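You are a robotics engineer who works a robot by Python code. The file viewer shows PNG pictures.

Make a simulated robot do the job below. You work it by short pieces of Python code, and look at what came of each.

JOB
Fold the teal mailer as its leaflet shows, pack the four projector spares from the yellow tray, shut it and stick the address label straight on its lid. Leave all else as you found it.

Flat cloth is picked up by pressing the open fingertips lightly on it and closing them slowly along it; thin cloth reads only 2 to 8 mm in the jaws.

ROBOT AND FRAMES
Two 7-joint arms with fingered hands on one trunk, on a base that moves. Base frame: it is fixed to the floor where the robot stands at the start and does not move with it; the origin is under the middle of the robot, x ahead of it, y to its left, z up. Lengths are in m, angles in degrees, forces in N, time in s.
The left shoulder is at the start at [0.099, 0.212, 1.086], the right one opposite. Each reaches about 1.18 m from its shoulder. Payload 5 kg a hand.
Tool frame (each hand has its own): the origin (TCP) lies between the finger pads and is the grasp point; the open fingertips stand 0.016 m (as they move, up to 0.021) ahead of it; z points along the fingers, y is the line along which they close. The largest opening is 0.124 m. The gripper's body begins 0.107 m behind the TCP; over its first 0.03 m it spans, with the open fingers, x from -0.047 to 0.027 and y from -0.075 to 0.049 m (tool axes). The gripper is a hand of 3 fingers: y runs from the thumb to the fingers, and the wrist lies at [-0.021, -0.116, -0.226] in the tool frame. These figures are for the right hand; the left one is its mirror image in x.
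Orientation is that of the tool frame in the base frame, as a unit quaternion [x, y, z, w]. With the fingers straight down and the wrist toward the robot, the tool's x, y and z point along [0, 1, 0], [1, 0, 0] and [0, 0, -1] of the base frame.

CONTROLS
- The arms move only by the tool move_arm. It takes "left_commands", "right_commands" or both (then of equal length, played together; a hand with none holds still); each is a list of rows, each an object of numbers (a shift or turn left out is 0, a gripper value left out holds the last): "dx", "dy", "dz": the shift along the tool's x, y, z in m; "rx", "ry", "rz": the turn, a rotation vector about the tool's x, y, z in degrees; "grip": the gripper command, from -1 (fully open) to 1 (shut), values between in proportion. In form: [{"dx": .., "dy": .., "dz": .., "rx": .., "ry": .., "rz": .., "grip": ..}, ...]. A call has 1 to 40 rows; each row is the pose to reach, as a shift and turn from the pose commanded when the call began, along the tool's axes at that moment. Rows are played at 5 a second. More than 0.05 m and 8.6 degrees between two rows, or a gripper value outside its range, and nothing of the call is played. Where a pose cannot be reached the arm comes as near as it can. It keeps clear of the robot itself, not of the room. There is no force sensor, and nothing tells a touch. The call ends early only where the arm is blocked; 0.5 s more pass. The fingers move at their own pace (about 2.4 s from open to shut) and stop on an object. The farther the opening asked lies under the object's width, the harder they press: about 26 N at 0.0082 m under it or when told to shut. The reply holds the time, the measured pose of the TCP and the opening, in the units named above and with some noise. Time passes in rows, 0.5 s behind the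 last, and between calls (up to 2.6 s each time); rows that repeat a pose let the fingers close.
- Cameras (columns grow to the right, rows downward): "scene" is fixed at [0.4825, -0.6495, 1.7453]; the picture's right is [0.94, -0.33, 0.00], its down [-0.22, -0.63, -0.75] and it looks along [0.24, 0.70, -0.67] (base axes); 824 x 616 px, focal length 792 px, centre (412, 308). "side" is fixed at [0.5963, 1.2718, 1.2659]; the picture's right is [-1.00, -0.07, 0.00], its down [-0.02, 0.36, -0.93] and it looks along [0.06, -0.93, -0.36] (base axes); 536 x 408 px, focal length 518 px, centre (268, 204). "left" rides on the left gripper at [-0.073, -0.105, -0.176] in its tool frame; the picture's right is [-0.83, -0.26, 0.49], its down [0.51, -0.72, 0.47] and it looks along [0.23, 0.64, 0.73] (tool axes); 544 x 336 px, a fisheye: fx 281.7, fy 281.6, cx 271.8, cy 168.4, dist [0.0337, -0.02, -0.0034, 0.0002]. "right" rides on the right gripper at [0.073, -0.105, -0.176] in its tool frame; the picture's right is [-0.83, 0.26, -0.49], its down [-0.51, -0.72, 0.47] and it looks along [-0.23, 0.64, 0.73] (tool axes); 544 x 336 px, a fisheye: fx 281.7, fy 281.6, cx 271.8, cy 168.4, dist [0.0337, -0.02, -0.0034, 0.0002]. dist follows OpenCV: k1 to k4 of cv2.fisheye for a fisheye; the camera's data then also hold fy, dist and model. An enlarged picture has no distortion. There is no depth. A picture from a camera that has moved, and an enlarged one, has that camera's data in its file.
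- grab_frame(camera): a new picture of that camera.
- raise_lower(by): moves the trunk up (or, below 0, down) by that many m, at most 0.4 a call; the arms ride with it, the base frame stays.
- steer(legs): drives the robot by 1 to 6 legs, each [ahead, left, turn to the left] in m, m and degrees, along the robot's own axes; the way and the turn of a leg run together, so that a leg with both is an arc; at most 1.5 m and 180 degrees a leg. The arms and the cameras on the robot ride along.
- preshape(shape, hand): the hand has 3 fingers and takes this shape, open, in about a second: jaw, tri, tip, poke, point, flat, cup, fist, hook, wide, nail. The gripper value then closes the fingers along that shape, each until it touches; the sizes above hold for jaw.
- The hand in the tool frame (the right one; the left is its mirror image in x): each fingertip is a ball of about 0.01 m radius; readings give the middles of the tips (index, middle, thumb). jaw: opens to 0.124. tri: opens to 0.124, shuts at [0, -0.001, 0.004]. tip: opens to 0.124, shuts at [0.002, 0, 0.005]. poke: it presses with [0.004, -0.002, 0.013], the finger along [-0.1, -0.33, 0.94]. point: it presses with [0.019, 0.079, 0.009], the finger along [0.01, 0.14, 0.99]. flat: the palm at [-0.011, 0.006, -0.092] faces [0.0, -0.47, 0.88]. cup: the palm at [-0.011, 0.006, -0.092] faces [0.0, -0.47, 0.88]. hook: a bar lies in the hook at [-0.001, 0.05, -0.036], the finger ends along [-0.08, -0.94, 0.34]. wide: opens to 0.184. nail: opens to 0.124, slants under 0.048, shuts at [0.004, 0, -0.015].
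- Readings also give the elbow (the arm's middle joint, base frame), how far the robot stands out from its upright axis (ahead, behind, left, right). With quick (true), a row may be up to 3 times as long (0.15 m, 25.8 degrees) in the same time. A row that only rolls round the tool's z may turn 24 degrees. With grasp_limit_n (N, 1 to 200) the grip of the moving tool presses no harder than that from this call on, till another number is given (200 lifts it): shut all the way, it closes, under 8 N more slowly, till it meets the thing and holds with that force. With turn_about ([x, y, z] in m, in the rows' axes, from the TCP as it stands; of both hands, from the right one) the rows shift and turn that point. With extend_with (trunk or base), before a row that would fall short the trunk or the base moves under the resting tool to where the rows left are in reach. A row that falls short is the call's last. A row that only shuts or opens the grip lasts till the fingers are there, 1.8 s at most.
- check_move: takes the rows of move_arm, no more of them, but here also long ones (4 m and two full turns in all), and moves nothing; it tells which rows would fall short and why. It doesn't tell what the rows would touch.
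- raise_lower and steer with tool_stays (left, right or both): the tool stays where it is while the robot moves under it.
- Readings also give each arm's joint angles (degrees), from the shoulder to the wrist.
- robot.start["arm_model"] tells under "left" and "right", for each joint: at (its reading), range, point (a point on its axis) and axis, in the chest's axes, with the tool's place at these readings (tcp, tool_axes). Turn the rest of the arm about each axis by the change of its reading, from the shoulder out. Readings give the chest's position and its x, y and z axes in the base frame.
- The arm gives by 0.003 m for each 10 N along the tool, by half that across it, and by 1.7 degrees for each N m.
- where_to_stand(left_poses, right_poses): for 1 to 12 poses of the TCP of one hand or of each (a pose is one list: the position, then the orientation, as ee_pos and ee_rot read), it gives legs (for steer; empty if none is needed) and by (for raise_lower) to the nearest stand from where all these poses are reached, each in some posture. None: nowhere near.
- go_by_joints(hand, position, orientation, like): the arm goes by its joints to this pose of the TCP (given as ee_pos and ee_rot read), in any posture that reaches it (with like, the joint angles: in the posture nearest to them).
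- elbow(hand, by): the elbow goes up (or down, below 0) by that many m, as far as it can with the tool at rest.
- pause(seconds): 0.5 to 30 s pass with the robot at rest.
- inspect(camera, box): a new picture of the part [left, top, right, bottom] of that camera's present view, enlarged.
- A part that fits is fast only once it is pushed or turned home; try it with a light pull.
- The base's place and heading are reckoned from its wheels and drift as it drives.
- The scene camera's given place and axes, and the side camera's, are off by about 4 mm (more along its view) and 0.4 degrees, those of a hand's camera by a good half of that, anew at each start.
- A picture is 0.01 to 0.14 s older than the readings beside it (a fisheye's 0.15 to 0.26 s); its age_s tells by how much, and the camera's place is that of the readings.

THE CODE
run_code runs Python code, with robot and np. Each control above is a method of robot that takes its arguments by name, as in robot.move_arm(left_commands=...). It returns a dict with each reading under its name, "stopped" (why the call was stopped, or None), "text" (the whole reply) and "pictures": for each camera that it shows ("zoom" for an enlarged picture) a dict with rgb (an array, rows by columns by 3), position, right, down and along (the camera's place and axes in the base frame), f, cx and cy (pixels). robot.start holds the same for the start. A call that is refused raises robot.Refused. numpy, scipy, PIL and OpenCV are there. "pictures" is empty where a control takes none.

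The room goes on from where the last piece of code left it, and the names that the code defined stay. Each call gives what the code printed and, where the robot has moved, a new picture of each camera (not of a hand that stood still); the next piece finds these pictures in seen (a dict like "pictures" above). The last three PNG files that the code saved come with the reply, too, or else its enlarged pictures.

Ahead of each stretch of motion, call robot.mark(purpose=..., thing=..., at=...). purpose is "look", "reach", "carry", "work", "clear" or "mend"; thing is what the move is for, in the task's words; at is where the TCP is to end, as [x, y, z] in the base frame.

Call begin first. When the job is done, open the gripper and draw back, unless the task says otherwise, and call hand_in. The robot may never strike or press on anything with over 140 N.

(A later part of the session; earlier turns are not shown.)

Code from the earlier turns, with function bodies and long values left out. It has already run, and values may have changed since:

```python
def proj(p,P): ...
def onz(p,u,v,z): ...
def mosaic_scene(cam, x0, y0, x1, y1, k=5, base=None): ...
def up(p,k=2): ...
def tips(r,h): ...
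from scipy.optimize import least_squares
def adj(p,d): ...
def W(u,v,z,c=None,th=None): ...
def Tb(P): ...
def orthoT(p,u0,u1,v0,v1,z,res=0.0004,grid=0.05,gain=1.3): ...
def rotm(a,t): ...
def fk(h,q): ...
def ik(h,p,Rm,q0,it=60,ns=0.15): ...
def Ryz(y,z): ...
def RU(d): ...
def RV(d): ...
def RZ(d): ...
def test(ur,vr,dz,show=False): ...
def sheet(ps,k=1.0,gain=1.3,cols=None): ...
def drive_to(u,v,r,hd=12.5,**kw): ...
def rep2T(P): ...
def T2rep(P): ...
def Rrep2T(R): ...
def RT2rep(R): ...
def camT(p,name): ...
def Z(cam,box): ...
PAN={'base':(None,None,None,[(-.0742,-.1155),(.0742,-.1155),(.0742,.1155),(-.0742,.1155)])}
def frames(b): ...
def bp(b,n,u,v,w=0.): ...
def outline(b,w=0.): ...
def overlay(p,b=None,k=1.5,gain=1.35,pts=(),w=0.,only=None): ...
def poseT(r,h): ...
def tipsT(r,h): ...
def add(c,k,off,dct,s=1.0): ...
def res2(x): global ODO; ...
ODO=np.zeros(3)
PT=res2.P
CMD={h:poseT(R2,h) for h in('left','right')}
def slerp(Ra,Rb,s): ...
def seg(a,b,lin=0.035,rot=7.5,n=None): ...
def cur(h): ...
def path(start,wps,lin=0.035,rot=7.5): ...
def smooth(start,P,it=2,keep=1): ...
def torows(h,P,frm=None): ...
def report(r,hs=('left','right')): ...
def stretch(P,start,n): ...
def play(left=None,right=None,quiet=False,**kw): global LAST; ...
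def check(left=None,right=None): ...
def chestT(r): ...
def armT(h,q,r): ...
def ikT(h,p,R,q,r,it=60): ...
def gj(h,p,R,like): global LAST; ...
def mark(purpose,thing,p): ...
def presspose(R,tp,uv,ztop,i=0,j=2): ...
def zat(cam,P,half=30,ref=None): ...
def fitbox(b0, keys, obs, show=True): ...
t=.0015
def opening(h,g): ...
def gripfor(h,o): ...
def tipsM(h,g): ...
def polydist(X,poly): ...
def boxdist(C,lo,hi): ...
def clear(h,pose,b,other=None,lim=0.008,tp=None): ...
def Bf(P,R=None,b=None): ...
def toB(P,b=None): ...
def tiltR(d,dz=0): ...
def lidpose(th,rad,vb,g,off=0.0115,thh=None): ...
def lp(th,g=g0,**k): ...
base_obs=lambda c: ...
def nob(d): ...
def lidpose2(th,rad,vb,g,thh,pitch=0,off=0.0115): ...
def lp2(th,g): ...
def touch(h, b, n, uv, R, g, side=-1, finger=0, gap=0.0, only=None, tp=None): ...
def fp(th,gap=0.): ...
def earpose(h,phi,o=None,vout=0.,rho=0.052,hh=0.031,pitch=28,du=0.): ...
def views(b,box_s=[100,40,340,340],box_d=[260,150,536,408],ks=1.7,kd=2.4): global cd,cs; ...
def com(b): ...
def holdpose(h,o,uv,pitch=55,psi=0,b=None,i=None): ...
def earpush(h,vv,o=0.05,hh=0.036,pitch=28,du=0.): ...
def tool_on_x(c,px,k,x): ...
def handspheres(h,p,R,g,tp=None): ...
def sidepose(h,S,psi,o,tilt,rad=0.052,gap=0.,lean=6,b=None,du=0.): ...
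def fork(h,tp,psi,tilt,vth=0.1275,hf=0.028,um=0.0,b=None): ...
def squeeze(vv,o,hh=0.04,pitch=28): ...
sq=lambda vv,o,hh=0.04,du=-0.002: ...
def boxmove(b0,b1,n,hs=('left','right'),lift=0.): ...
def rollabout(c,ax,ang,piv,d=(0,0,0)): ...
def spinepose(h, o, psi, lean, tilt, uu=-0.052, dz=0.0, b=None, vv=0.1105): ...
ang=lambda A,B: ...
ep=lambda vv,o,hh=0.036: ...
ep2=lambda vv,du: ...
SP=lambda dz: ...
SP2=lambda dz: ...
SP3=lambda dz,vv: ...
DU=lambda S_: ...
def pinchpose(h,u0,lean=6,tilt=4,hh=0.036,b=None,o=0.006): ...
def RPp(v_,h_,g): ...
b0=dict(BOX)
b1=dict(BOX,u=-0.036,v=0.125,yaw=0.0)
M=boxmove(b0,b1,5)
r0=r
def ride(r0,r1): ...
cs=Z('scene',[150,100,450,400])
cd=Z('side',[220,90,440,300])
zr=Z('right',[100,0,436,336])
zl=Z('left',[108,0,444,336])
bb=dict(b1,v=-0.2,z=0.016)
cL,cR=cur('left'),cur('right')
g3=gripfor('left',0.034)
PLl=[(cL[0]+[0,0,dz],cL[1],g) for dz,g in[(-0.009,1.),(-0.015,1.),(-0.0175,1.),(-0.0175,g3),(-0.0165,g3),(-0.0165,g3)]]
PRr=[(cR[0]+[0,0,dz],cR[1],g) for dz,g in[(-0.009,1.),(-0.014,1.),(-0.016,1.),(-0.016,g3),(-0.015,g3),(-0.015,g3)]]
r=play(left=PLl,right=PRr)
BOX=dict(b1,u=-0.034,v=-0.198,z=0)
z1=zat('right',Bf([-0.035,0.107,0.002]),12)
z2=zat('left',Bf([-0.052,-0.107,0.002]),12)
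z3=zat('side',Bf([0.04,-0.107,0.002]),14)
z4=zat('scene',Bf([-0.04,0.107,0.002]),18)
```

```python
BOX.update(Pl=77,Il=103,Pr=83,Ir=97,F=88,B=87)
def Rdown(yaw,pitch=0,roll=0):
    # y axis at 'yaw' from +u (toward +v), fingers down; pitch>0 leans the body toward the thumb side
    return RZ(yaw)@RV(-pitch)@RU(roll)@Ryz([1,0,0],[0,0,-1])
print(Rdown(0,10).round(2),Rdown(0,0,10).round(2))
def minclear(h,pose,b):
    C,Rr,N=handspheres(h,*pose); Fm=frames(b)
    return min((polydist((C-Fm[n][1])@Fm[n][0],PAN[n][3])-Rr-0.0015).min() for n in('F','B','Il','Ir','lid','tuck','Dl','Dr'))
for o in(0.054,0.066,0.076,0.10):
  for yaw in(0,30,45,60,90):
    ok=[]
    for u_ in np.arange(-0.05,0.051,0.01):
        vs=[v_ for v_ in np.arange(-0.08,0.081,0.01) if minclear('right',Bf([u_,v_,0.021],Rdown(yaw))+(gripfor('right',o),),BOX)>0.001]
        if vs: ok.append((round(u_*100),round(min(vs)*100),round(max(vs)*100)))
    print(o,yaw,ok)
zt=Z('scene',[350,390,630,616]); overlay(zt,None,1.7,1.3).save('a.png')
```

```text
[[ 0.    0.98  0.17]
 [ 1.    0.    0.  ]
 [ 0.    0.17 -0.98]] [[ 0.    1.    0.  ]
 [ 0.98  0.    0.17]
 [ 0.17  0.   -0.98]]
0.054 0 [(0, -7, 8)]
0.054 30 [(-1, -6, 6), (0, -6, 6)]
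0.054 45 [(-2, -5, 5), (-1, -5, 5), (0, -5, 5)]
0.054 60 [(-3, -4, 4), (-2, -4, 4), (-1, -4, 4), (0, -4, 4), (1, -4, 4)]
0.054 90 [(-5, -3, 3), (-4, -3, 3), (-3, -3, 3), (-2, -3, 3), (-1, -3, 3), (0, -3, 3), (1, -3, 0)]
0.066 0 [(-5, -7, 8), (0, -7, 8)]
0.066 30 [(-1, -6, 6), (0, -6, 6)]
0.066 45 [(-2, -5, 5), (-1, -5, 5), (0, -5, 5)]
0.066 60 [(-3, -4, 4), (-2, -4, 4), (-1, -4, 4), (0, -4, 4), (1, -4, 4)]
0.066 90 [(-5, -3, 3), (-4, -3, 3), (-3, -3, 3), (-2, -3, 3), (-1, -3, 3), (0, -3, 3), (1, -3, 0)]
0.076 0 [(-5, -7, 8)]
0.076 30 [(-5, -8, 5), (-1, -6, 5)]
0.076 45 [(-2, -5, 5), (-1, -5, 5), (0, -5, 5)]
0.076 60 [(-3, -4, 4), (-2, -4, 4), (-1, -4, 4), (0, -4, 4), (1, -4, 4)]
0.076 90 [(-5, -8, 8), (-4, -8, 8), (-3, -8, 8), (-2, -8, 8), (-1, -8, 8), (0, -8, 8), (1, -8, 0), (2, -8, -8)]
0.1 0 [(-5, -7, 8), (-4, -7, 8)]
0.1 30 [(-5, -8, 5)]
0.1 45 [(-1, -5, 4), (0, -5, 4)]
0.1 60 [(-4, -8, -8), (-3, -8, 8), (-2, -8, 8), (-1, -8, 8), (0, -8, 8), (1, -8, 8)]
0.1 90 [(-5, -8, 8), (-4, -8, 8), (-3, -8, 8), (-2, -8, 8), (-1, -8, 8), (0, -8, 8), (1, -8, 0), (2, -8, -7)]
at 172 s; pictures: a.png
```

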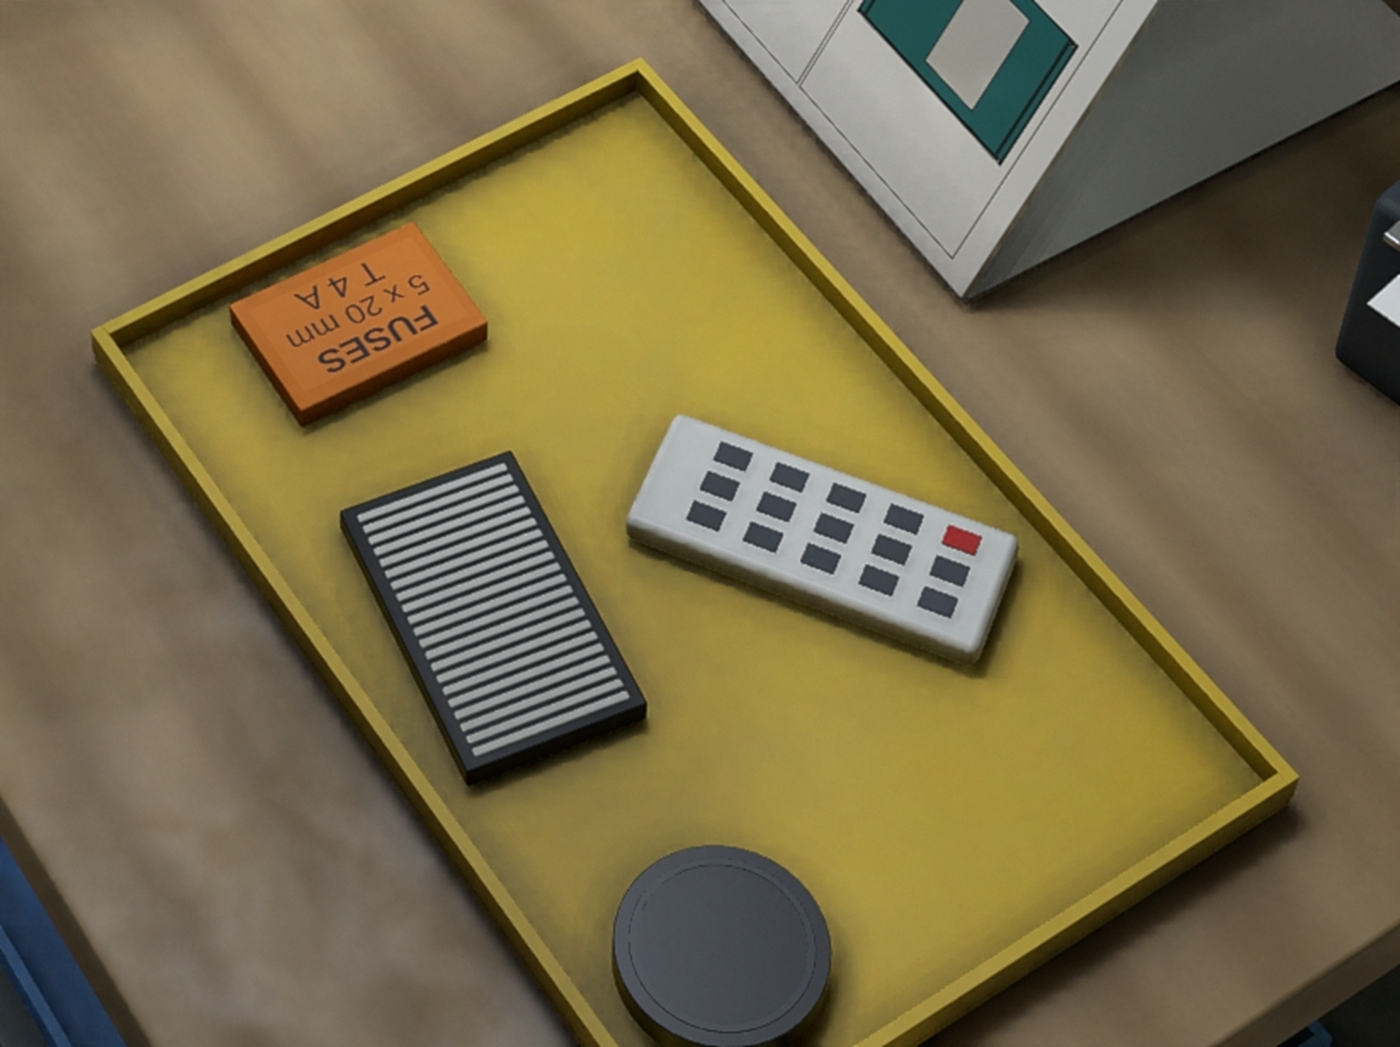

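```python
rc=[onz(zt,(x+.5)/1.7,(y+.5)/1.7,0.864) for x,y in[(677,412),(1021,537),(976,654),(624,523)]]
print(np.round(rc,4),np.linalg.norm(rc[0]-rc[1]),np.linalg.norm(rc[1]-rc[2]),np.mean(rc,0))
FIL=np.mean([PT[k] for k in('ifl','ifr','inl','inr')],0); d=(np.array(PT['ifl'])+PT['inl']-np.array(PT['ifr'])-PT['inr']); FILyaw=np.degrees(np.arctan2(d[1],d[0])); print(FIL,FILyaw)
def flappose(h,phi,psi,r_=0.047,s_=0.09,o=0.003,pitch=20,b=None,off=0.):
    m,s=('l',1) if h=='left' else ('r',-1); b=dict(b or BOX,**{'D'+m:phi}); Rl=frames(b)['lid'][0]; es,ev,en=Rl[:,0],Rl[:,1]*s,Rl[:,2]
    a=np.radians(psi); y=-en*np.cos(a)+ev*np.sin(a); zh=-en*np.sin(a)-ev*np.cos(a); z=zh*np.cos(np.radians(pitch))-es*np.sin(np.radians(pitch))
    R=Ryz(y,z); P=bp(b,'D'+m,0.147+s_,s*(0.1045+r_)); return (P-R@[0,-off,0.004],R,gripfor(h,o))
cL,cR=cur('left'),cur('right')
LPK=flappose('left',0,5,0.125,o=0.034)
WLl=[(cL[0]+[0,0.002,0.07],slerp(cL[1],LPK[1],0.04),LPK[2],0.03),(Bf([0.01,0.19,0.15]),slerp(cL[1],LPK[1],0.5),LPK[2]),LPK]
PLl=smooth(cL,path(cL,WLl),it=1)
def itempose(c,yaw,o,dz=0.,pitch=0,roll=0,floor=0.853):
    R=Rdown(yaw,pitch,roll); return (np.array([c[0],c[1],floor+0.0165+dz])+R@[0.002,0,0],R,gripfor('right',o))
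G1=itempose(FIL,FILyaw,0.112,0.05)
WR=[(cR[0]+[0,0,0.065],cR[1],gripfor('right',0.05),0.03),(np.array([-0.04,-0.43,0.975]),slerp(cR[1],G1[1],0.5),G1[2],0.04),(G1[0]+[0,0.02,0.03],G1[1],G1[2],0.035),G1+(0.02,)]
PRr=smooth(cR,path(cR,WR),it=1); print(len(PLl),len(PRr))
print([(i,x) for i,x in enumerate([clear('left',ps,BOX,lim=0.006) for ps in PLl]) if x]); print([(i,x) for i,x in enumerate([clear('right',ps,BOX,lim=0.006) for ps in PRr]) if x])
check(left=PLl,right=PRr)
```

```text
[[ 0.0704 -0.5976  0.864 ]
 [ 0.1277 -0.6834  0.864 ]
 [ 0.0932 -0.7061  0.864 ]
 [ 0.0356 -0.6206  0.864 ]] 0.10314870339083931 0.04131284148128525 [ 0.08172221 -0.65193494  0.864     ]
[-0.00997628 -0.62236694  0.86129551] 80.8015876006284
21 15
[(11, {'middle-Dl': 3})]
[]
check 21 every row is in reach
left fingertips at the last pose, as now bent (base frame): [[0.647, 0.541, 1.021], [0.644, 0.549, 0.998], [0.594, 0.529, 1.017]]
right fingertips at the last pose, as now bent (base frame): [[0.695, -0.091, 0.913], [0.719, -0.089, 0.914], [0.707, -0.145, 0.914]]
at 172 s; pictures: scene, side
```

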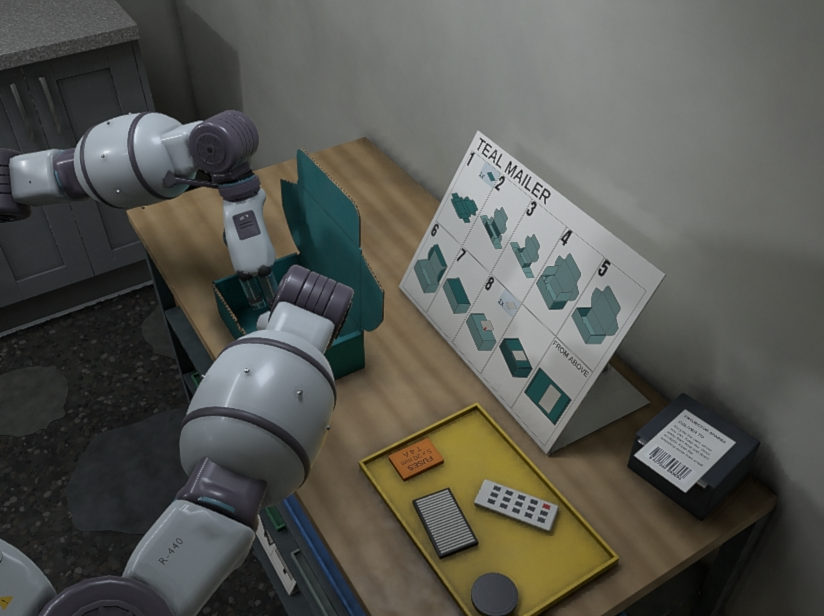

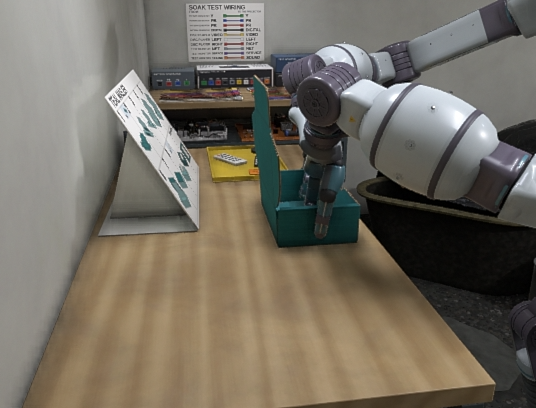

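```python
REM=np.mean(rc,0); REMyaw=123.7
WLl=[(cL[0]+[0,0.002,0.07],slerp(cL[1],LPK[1],0.04),LPK[2],0.03),(Bf([-0.005,0.215,0.15]),slerp(cL[1],LPK[1],0.5),LPK[2]),LPK]
PLl=smooth(cL,path(cL,WLl,rot=8.3),it=1); print(len(PLl),[(i,x) for i,x in enumerate([clear('left',ps,BOX,lim=0.008) for ps in PLl]) if x and i>2])
mark('reach','filter on the yellow tray',itempose(FIL,FILyaw,0.112)[0]); r=play(left=PLl,right=PRr); print(r['right_fingertips'])
zr=Z('right',[130,60,406,336]); zt=Z('scene',[350,390,630,616]); zl=Z('left',[130,60,406,336])
pts=[np.r_[PT[k],0.001] for k in('ifl','ifr','inl','inr','ffl','ffr','fnl','fnr','tnl','tfl','tnr','tfr','cap')]+[np.r_[p_,0.001] for p_ in rc]
sheet([overlay(zr,None,1.8,1.4,pts=pts+list(tipsT(r,'right'))),overlay(zl,BOX,1.8,1.6)]).save('a.png'); overlay(zt,None,1.2,1.3,pts=pts+list(tipsT(r,'right'))).save('b.png')
```

```text
19 []
left at [0.047  0.0381 1.016 ] err mm [-2.3  2.8  0.6] deg [-0.4  0.2 -0. ] w 0.0347 q [42, 27, -3, 95, 77, -59, 36]
right at [-0.0142 -0.621   0.9164] err mm [-2.3  1.1 -3.1] deg [ 0.4 -0.2 -0.1] w 0.113 q [73, 58, -52, 72, 107, -79, -77]
t 176.1 chest [-0.705 -0.169  1.312]
[[0.0081, 0.0662, 0.0052], [-0.0164, 0.0644, 0.0045], [0.0002, -0.0666, 0.0044]]
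at 176 s; pictures: scene, right, left, side, a.png, b.png
```

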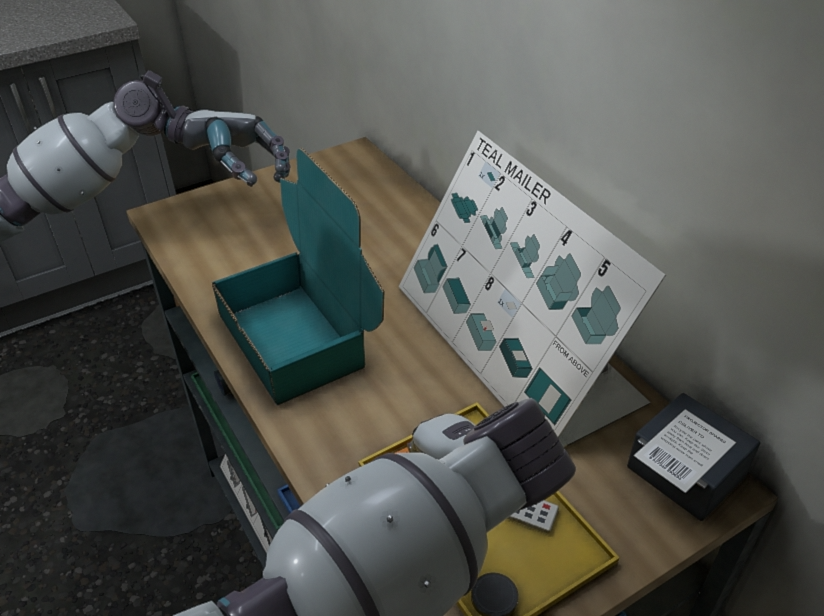

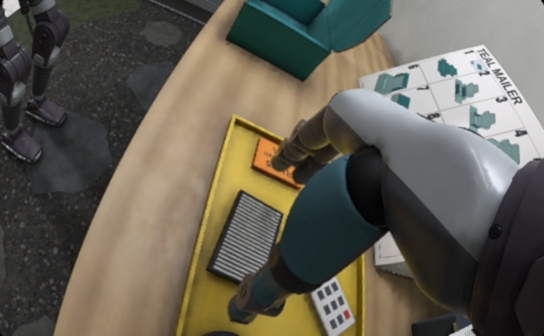

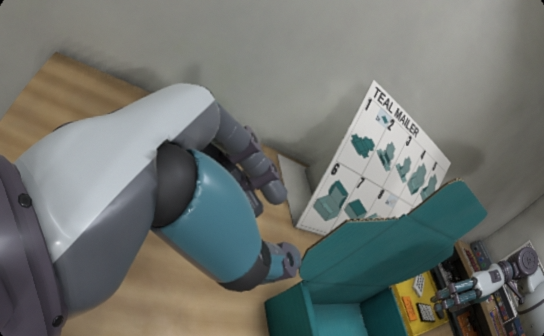

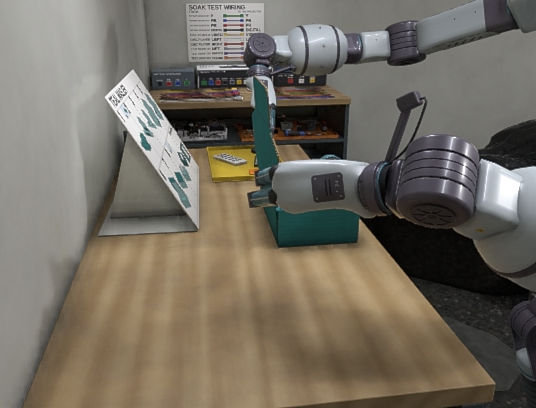

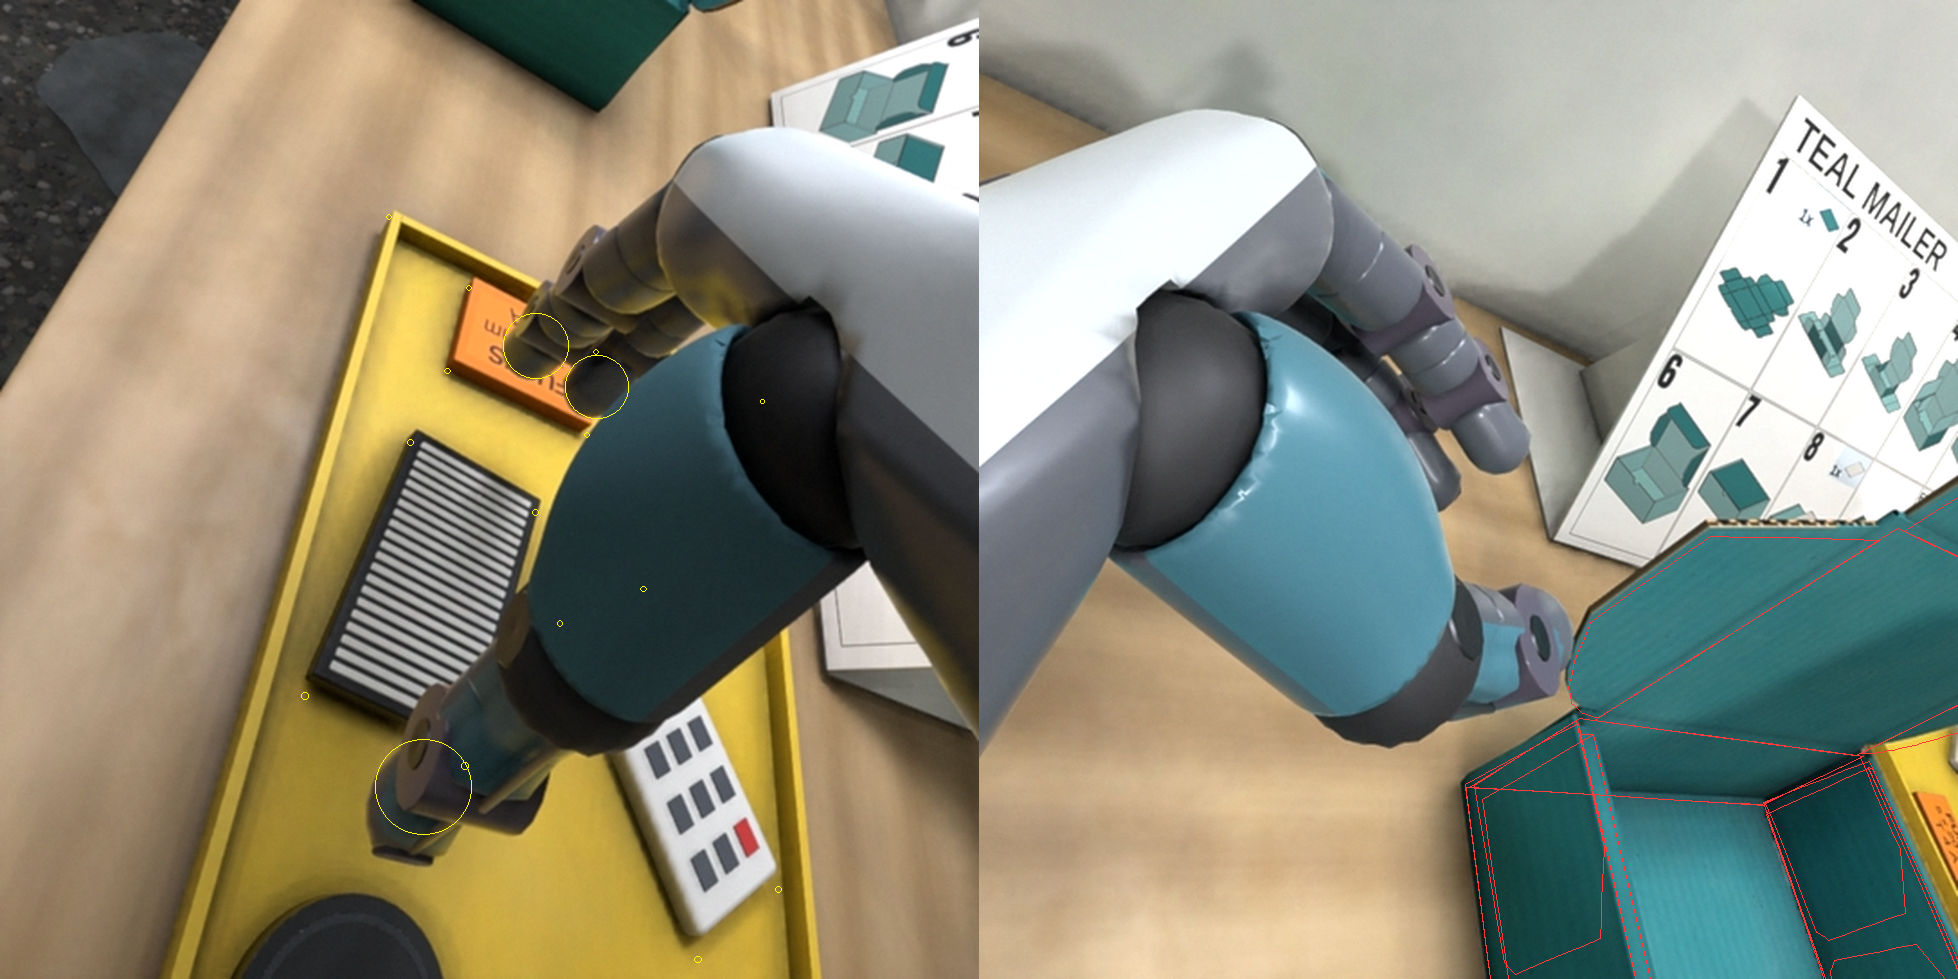

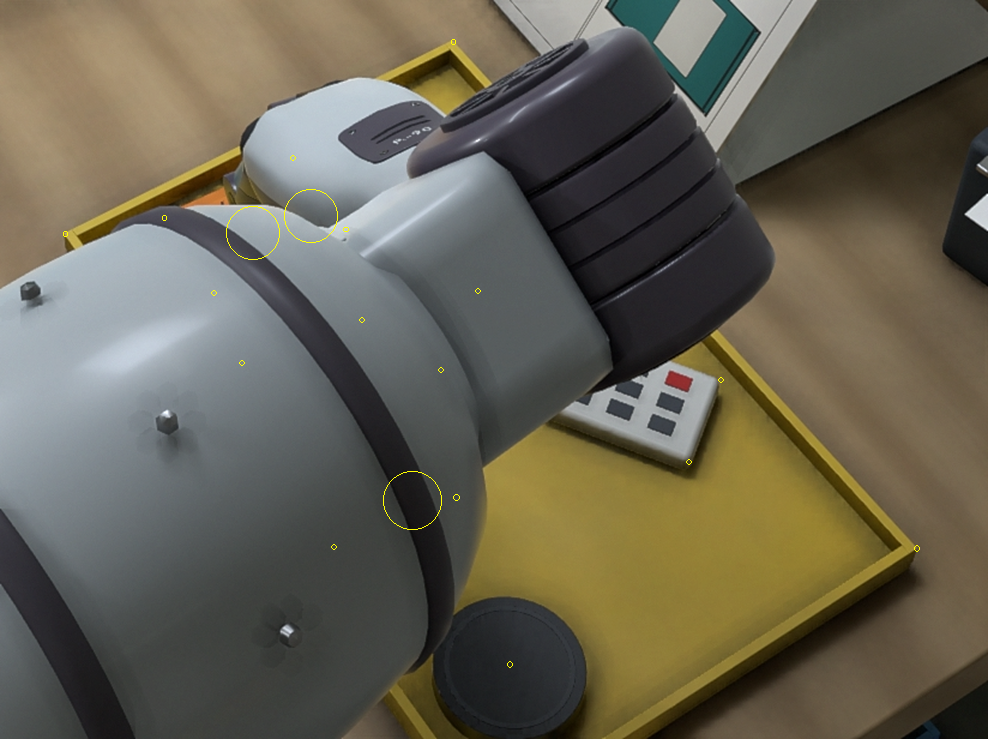

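```python
ob=[(PT['tnl'],(395,210)),(PT['fnl'],(474,278)),(PT['fnr'],(452,361)),(PT['ffr'],(590,425)),(PT['inl'],(416,430)),(PT['ifl'],(540,499)),(PT['inr'],(306,678)),(rc[1],(779,873)),(rc[2],(695,940))]
def fitshift(cam,k,ob,fixz=False):
    def f(x):
        d=np.array([x[0],x[1],0 if fixz else x[2]])/1000
        return np.r_[np.concatenate([(proj(cam,np.array(P)+d)-(np.array(o)+.5)/k)/cam['f']*((np.array(P)-cam['position'])@cam['along'])*1000 for P,o in ob]),0.01*x]
    s=least_squares(f,np.zeros(3)); print('shift mm',s.x.round(1),'res',s.fun[:-3].round(1)); return s.x/1000
d3=fitshift(zr,1.8,ob); d2=fitshift(zr,1.8,ob,True)
cs=Z('scene',[190,130,420,410]); cd=Z('side',[240,60,400,260])
overlay(cs,BOX,1.7,1.7).save('a.png'); overlay(cd,BOX,2,1.7).save('b.png')
```

```text
shift mm [0.7 4.8 0.4] res [-0.8 -0.4 -0.7  0.3 -0.3 -0.2 -0.3  0.  -0.5  0.2 -0.6  0.5  1.6  0.
 -0.  -0.3  1.5 -0.1]
shift mm [0.9 5.  0. ] res [-0.7 -0.2 -0.7  0.5 -0.3 -0.1 -0.4  0.1 -0.5  0.3 -0.6  0.5  1.7 -0.
 -0.2 -0.5  1.4 -0.3]
at 176 s; pictures: a.png, b.png
```

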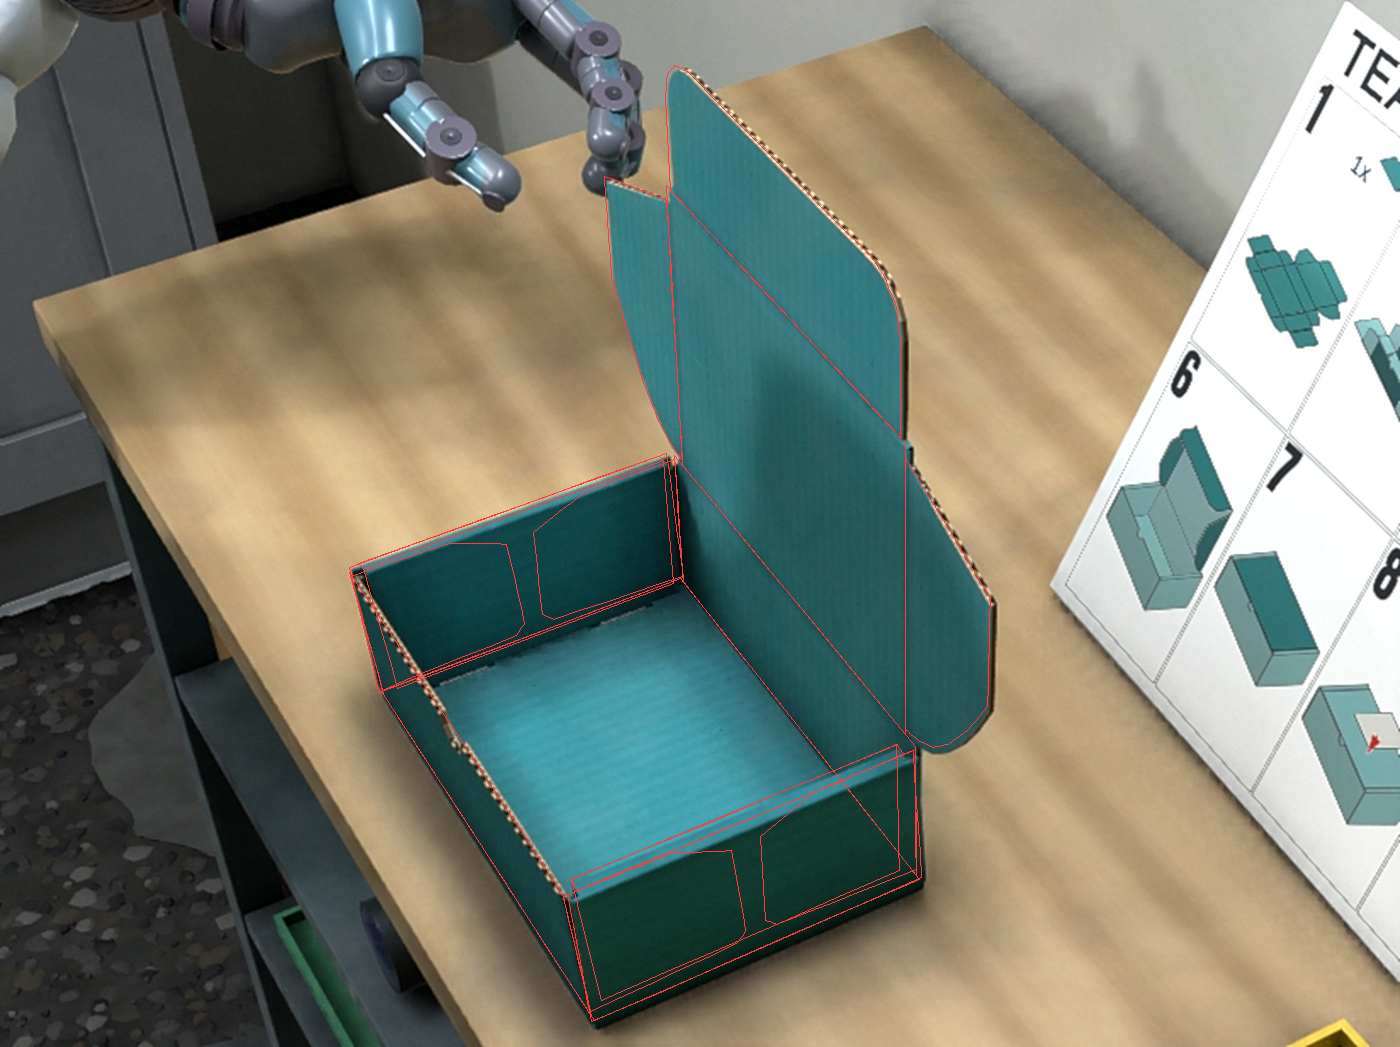

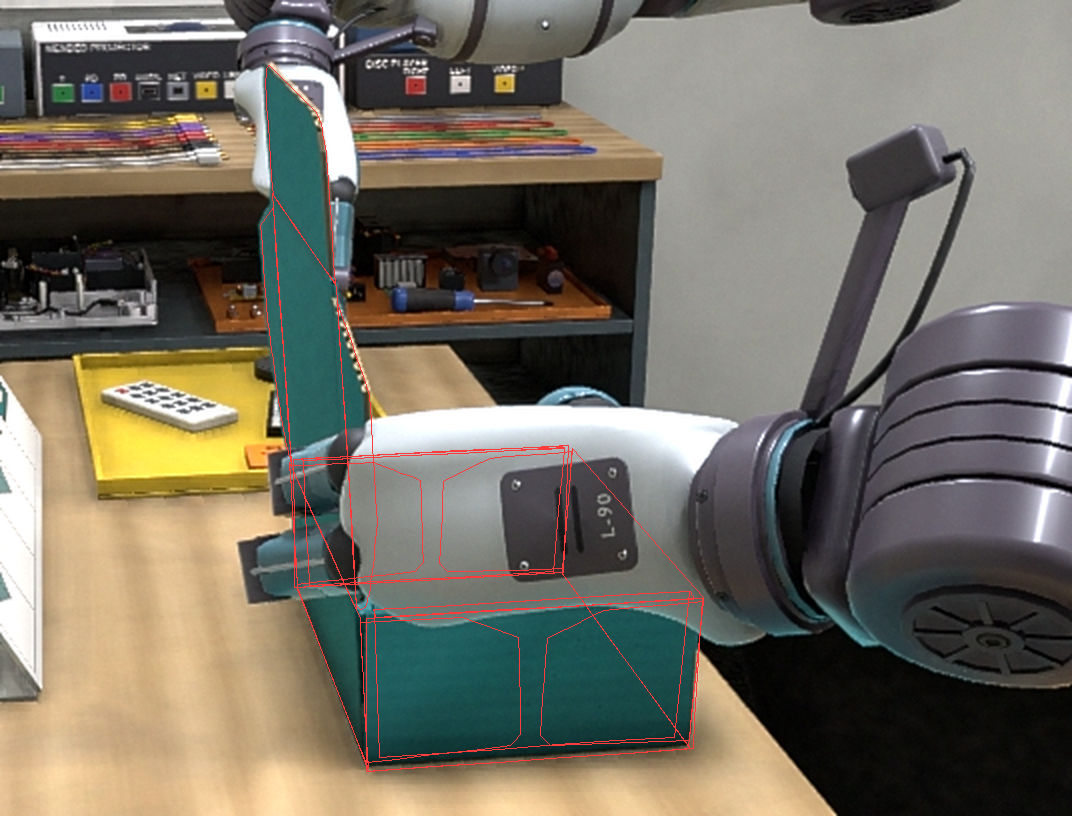

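```python
ODO[0]-=0.0007; ODO[1]-=0.0048
for h in CMD: CMD[h]=(CMD[h][0]+[-0.0007-0.0023,-0.0048+0.0015,0],CMD[h][1])
obs=[(cs,1.7,'Sr',(-0.0755,-0.1155,-t),(595,1027)),(cs,1.7,'Sr',(0.0755,-0.1155,-t),(925,886)),(cs,1.7,'F',(-0.147,0.113),(356,575)),(cs,1.7,'F',(-0.147,-0.113),(565,896)),(cs,1.7,'Dl',(0.263,0.169),(607,181)),(cs,1.7,'Dr',(0.263,-0.169),(993,602)),(cs,1.7,'lid',(0.292,-0.1045),(908,445)),(cs,1.7,'Il',(0.0682,0.2662,-t),(675,590)),
(cd,2,'Sl',(0.0755,0.1155,-t),(366,767)),(cd,2,'Sl',(-0.0755,0.1155,-t),(690,746)),(cd,2,'Dl',(0.263,0.169),(366,392))]
BOX=fitbox(BOX,['u','v','yaw','F','B','lid'],obs)
G=lambda dz,o=0.112: itempose(FIL,FILyaw,o,dz)
r=play(right=[G(0.032),G(0.016),G(0.006),G(0.001)],quiet=True); report(r,('right',)); print(tipsT(r,'right').round(4))
g0=G(0.001); r=play(right=[(g0[0],g0[1],1.0)],grasp_limit_n=12); print(r['right_fingertips'],tipsT(r,'right').round(4))
zr=Z('right',[170,120,380,330]); overlay(zr,None,1.8,1.6).save('a.png')
```

```text
{'u': -0.0345, 'v': -0.2011, 'yaw': -0.1276, 'F': 89.1732, 'B': 86.3966, 'lid': 0.2584} res mm [-0.5  0.9  0.1 -0.5 -0.7 -0.2  0.7  0.1  0.2 -0.9  0.2  0.5  0.3  1.
  1.  -0.5 -0.3  1.   0.9  0.4  0.4  0.5]
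right at [-0.0148 -0.6221  0.8697] err mm [-2.8 -0.1 -0.8] deg [ 0.4 -0.3 -0.1] w 0.113 q [71, 56, -52, 70, 106, -77, -80]
[[-0.012  -0.5554  0.865 ]
 [ 0.0118 -0.5612  0.8658]
 [-0.0257 -0.6878  0.8648]]
left at [0.046  0.0332 1.0156] err mm [-0.3  1.3  0.2] deg [-0.2  0.  -0.2] w 0.0347 q [42, 27, -3, 95, 77, -59, 35]
right at [-0.0152 -0.6221  0.8698] err mm [-3.3 -0.1 -0.7] deg [ 0.4 -0.3 -0.1] w 0.0904 q [71, 56, -52, 70, 106, -77, -80]
t 178.9 chest [-0.705 -0.169  1.312]
[[0.008, 0.0509, 0.0054], [-0.0161, 0.0508, 0.0051], [0.0008, -0.0586, 0.004]] [[-0.0148 -0.5706  0.8648]
 [ 0.0089 -0.5746  0.8652]
 [-0.0255 -0.6798  0.8653]]
at 179 s; pictures: scene, right, side, a.png
```

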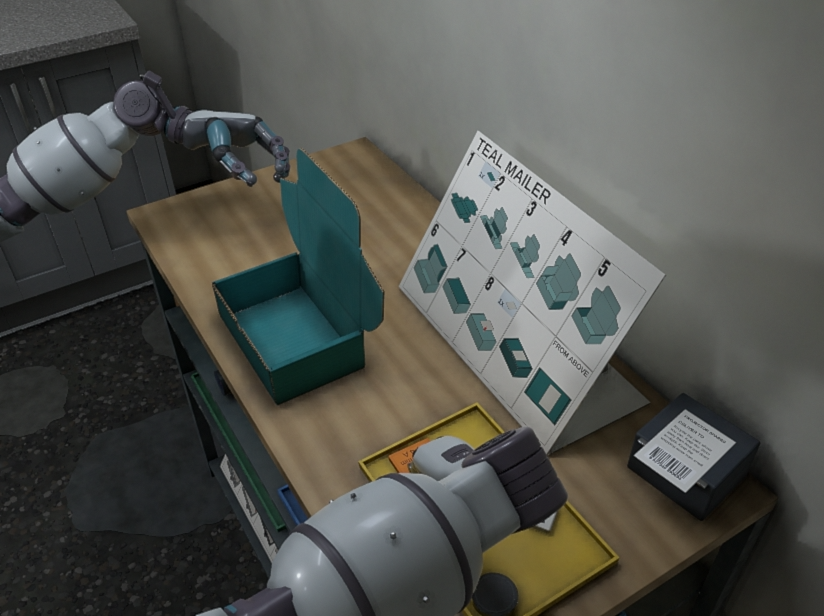

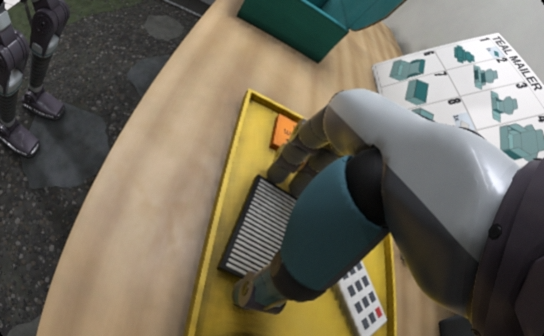

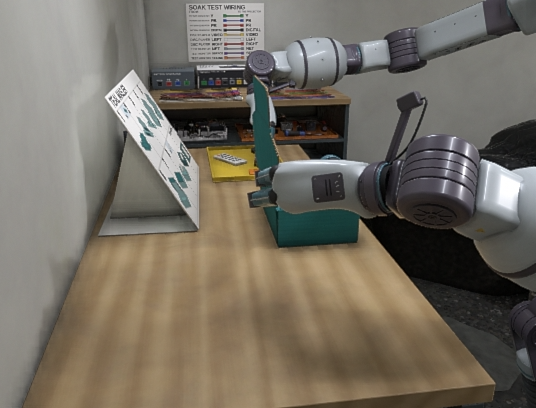

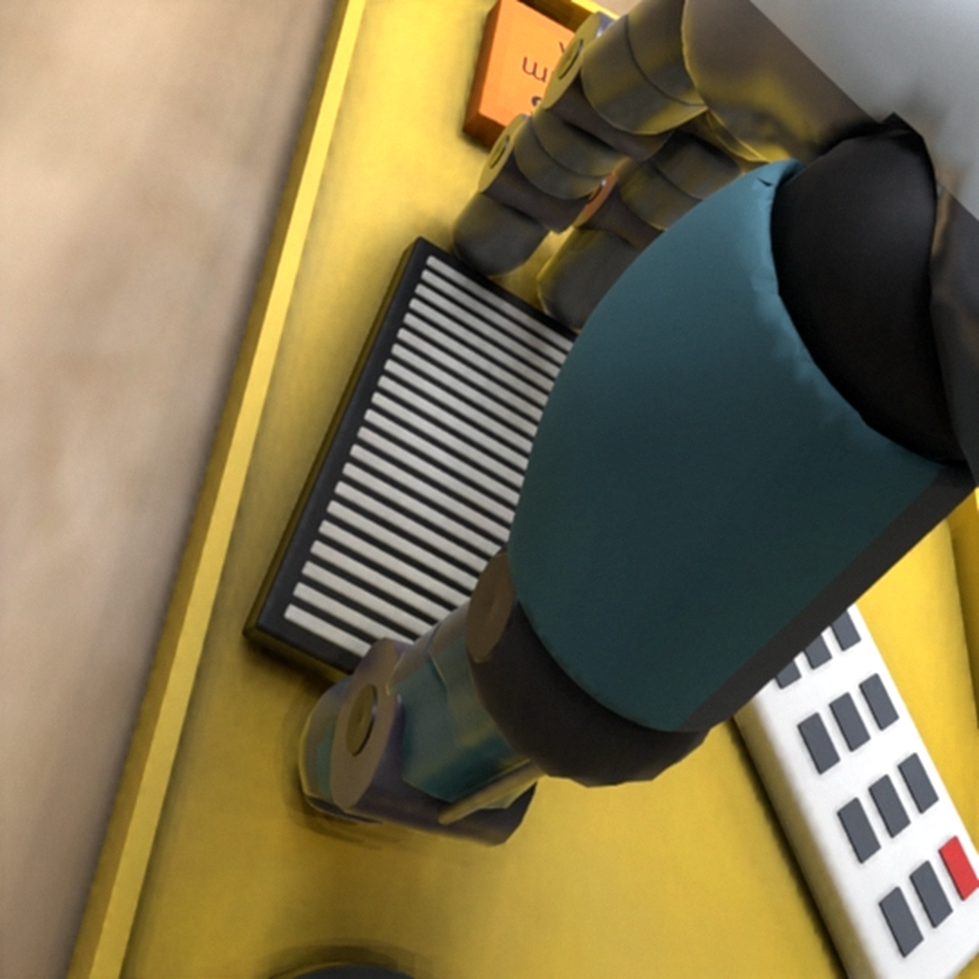

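```python
c=cur('right'); PLc=Bf([0.0025,-0.008,0.0185],Rdown(90,0,0))+(1.0,)
mark('carry','filter',PLc[0])
r=play(right=[(c[0]+[0,0,dz],c[1],1.0) for dz in(0.006,0.02,0.045)],quiet=True); print(r['right_width'],r['right_fingertips'])
za=Z('right',[170,120,380,330])
tp=np.array(r['right_fingertips']); held=tp[0][1]-tp[2][1]>0.10
if held:
    c=cur('right')
    WR=[(c[0]+[-0.012,0.05,0.05],slerp(c[1],PLc[1],0.2),1.0),(Bf([-0.015,-0.17,0.125]),slerp(c[1],PLc[1],0.8),1.0,0.042),(Bf([-0.008,-0.02,0.115]),PLc[1],1.0,0.04),(PLc[0]+[0,0,0.04],PLc[1],1.0,0.028),(PLc[0]+[0,0,0.008],PLc[1],1.0,0.018),PLc+(0.008,)]
    P=smooth(c,path(c,WR),it=1); print(len(P),[(i,x) for i,x in enumerate([clear('right',(p,R,gripfor('right',0.09)),BOX,lim=0.006) for p,R,g in P]) if x])
    r=play(right=P); print(r['right_fingertips'],toB(tipsT(r,'right')).round(4))
zr=Z('right',[170,120,380,330]); sheet([overlay(za,None,1.4,1.6),overlay(zr,None,1.4,1.8)]).save('a.png')
```

```text
0.0831 [[0.0079, 0.0492, 0.0047], [-0.0165, 0.0486, 0.005], [0.0004, -0.0571, 0.003]]
18 [(17, {'middlenail-base': -1, 'indexnail-base': 1, 'indextip-base': 2, 'middletip-base': 2, 'thumbtip-base': 3, 'thumbnail-base': 4, 'middlenail-table': 2, 'indexnail-table': 4, 'indextip-table': 5, 'middletip-table': 5})]
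left at [0.0452 0.0325 1.0149] err mm [-1.1  0.5 -0.5] deg [-0.2  0.  -0.2] w 0.0347 q [42, 27, -3, 95, 77, -59, 35]
right at [-0.0324 -0.2087  0.8705] err mm [-0.4  0.4  0.5] deg [ 0.2 -0.1 -0.2] w 0.083 q [75, 34, -63, 88, 88, -68, -48]
t 184.1 chest [-0.705 -0.169  1.312]
[[0.0079, 0.0492, 0.0047], [-0.0165, 0.0486, 0.005], [0.0004, -0.0571, 0.003]] [[-0.0056  0.0416  0.0145]
 [ 0.0188  0.0409  0.0142]
 [ 0.0015 -0.0647  0.0158]]
at 184 s; pictures: scene, right, side, a.png
```

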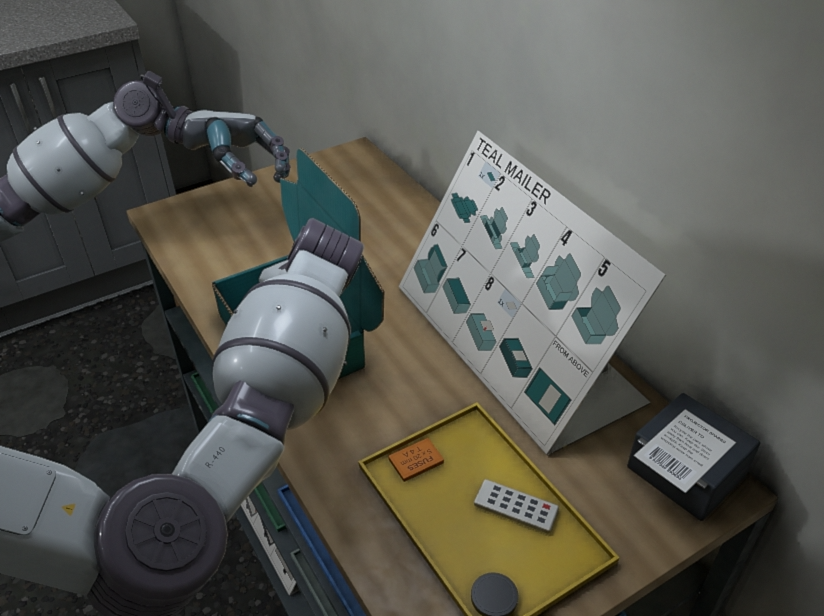

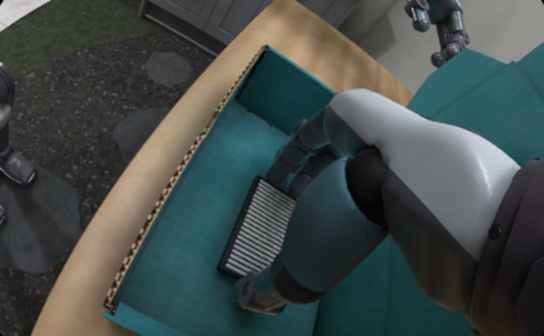

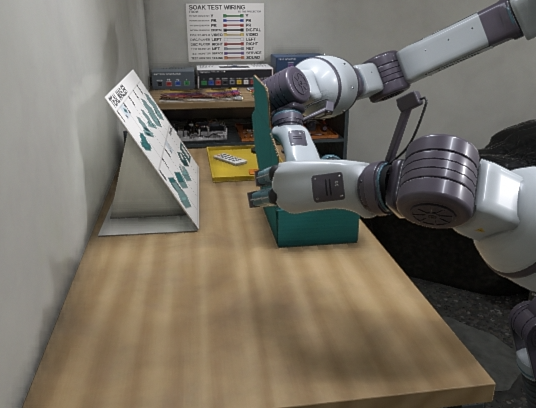

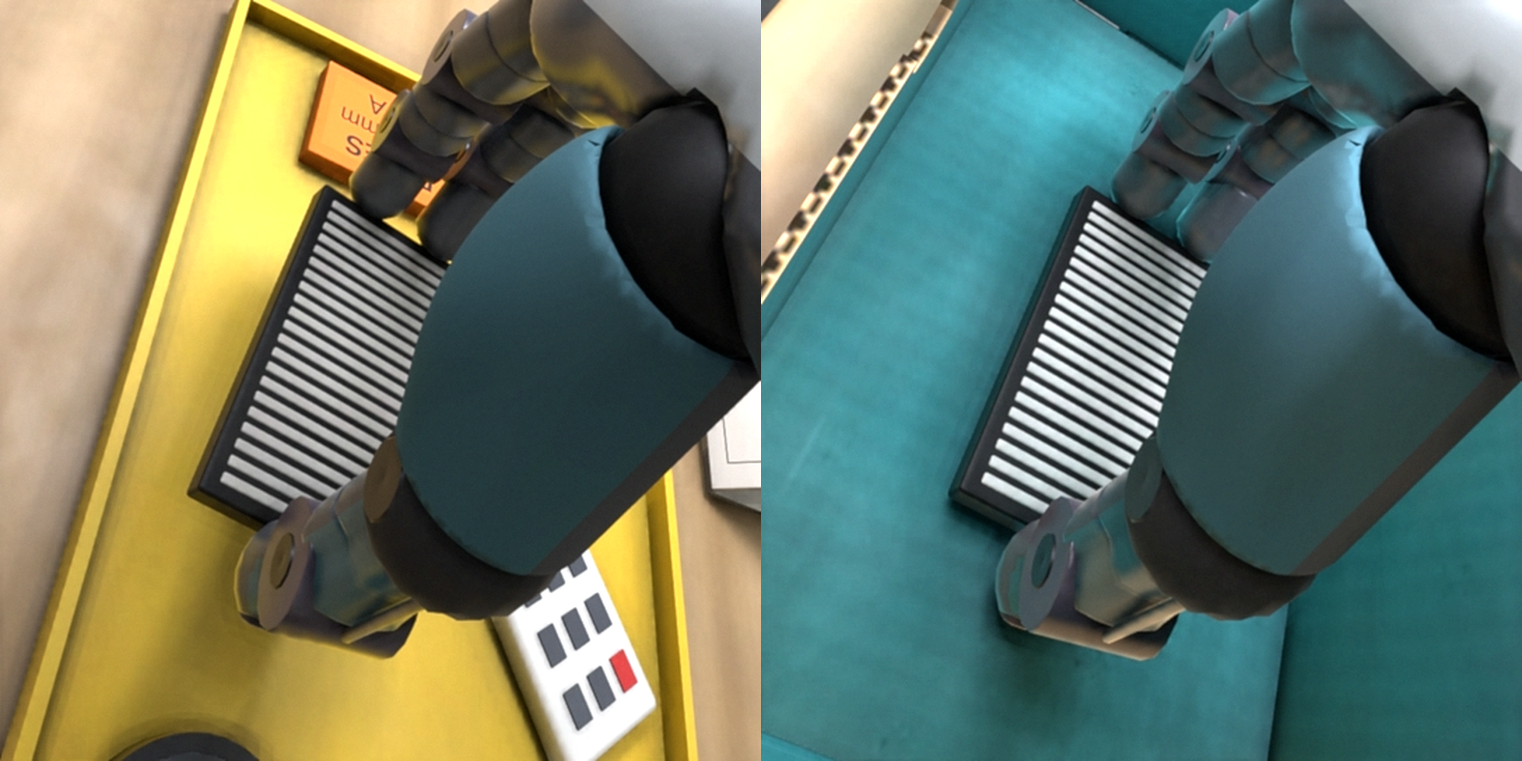

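```python
c=cur('right'); g104=gripfor('right',0.104)
G1=itempose(REM+[0.003,0,0],REMyaw,0.122,0.04)
WR=[(c[0]+[-0.003,0,0.04],c[1],g104,0.022),(Bf([-0.015,-0.02,0.115]),c[1],G1[2],0.04),(Bf([-0.005,-0.19,0.135]),slerp(c[1],G1[1],0.2),G1[2],0.045),(G1[0]+[-0.015,0.04,0.04],slerp(c[1],G1[1],0.9),G1[2],0.045),G1+(0.025,)]
P=[(c[0],c[1],g104),(c[0]+[0,0,0.002],c[1],g104)]+smooth(c,path(c,WR),it=1); print(len(P),[(i,x) for i,x in enumerate([clear('right',ps,BOX,lim=0.006) for ps in P]) if x and i>1])
print(robot.check_move(right_commands=torows('right',P+[itempose(REM,REMyaw,0.122,0.0)]))['text'][:200])
mark('clear','filter',P[4][0]); r=play(right=P[:5],quiet=True)
mark('reach','remote on the yellow tray',itempose(REM,REMyaw,0.122)[0]); r=play(right=P[5:]); print(r['right_fingertips'])
zr=Z('right',[130,60,406,336]); cs=Z('scene',[200,230,390,410])
sheet([overlay(zr,None,1.6,1.4,pts=pts+list(tipsT(r,'right'))),overlay(cs,BOX,1.1,1.7)]).save('a.png')
```

```text
19 []
right hand would fall short: row 18, 19, 20 (row 18: the arm is stretched; short by 0.008 m and 0.0 degrees; the last pose is in reach with the trunk moved by -0.05 m; with extend_with the robot looks
left at [0.0463 0.0341 1.0147] err mm [ 0.   2.1 -0.7] deg [-0.2  0.  -0.2] w 0.0347 q [42, 27, -3, 95, 77, -59, 36]
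right at [ 0.0745 -0.6349  0.9266] err mm [-8.6 18.1 17.1] deg [ 0.1 -0.5 -1.6] w 0.1155 q [98, 26, -63, 10, 92, -110, -136]
t 190.1 chest [-0.705 -0.169  1.312]
[[0.0096, 0.0703, 0.0044], [-0.0152, 0.0709, 0.005], [0.0001, -0.071, 0.0021]]
at 191 s; pictures: scene, right, side, a.png
```

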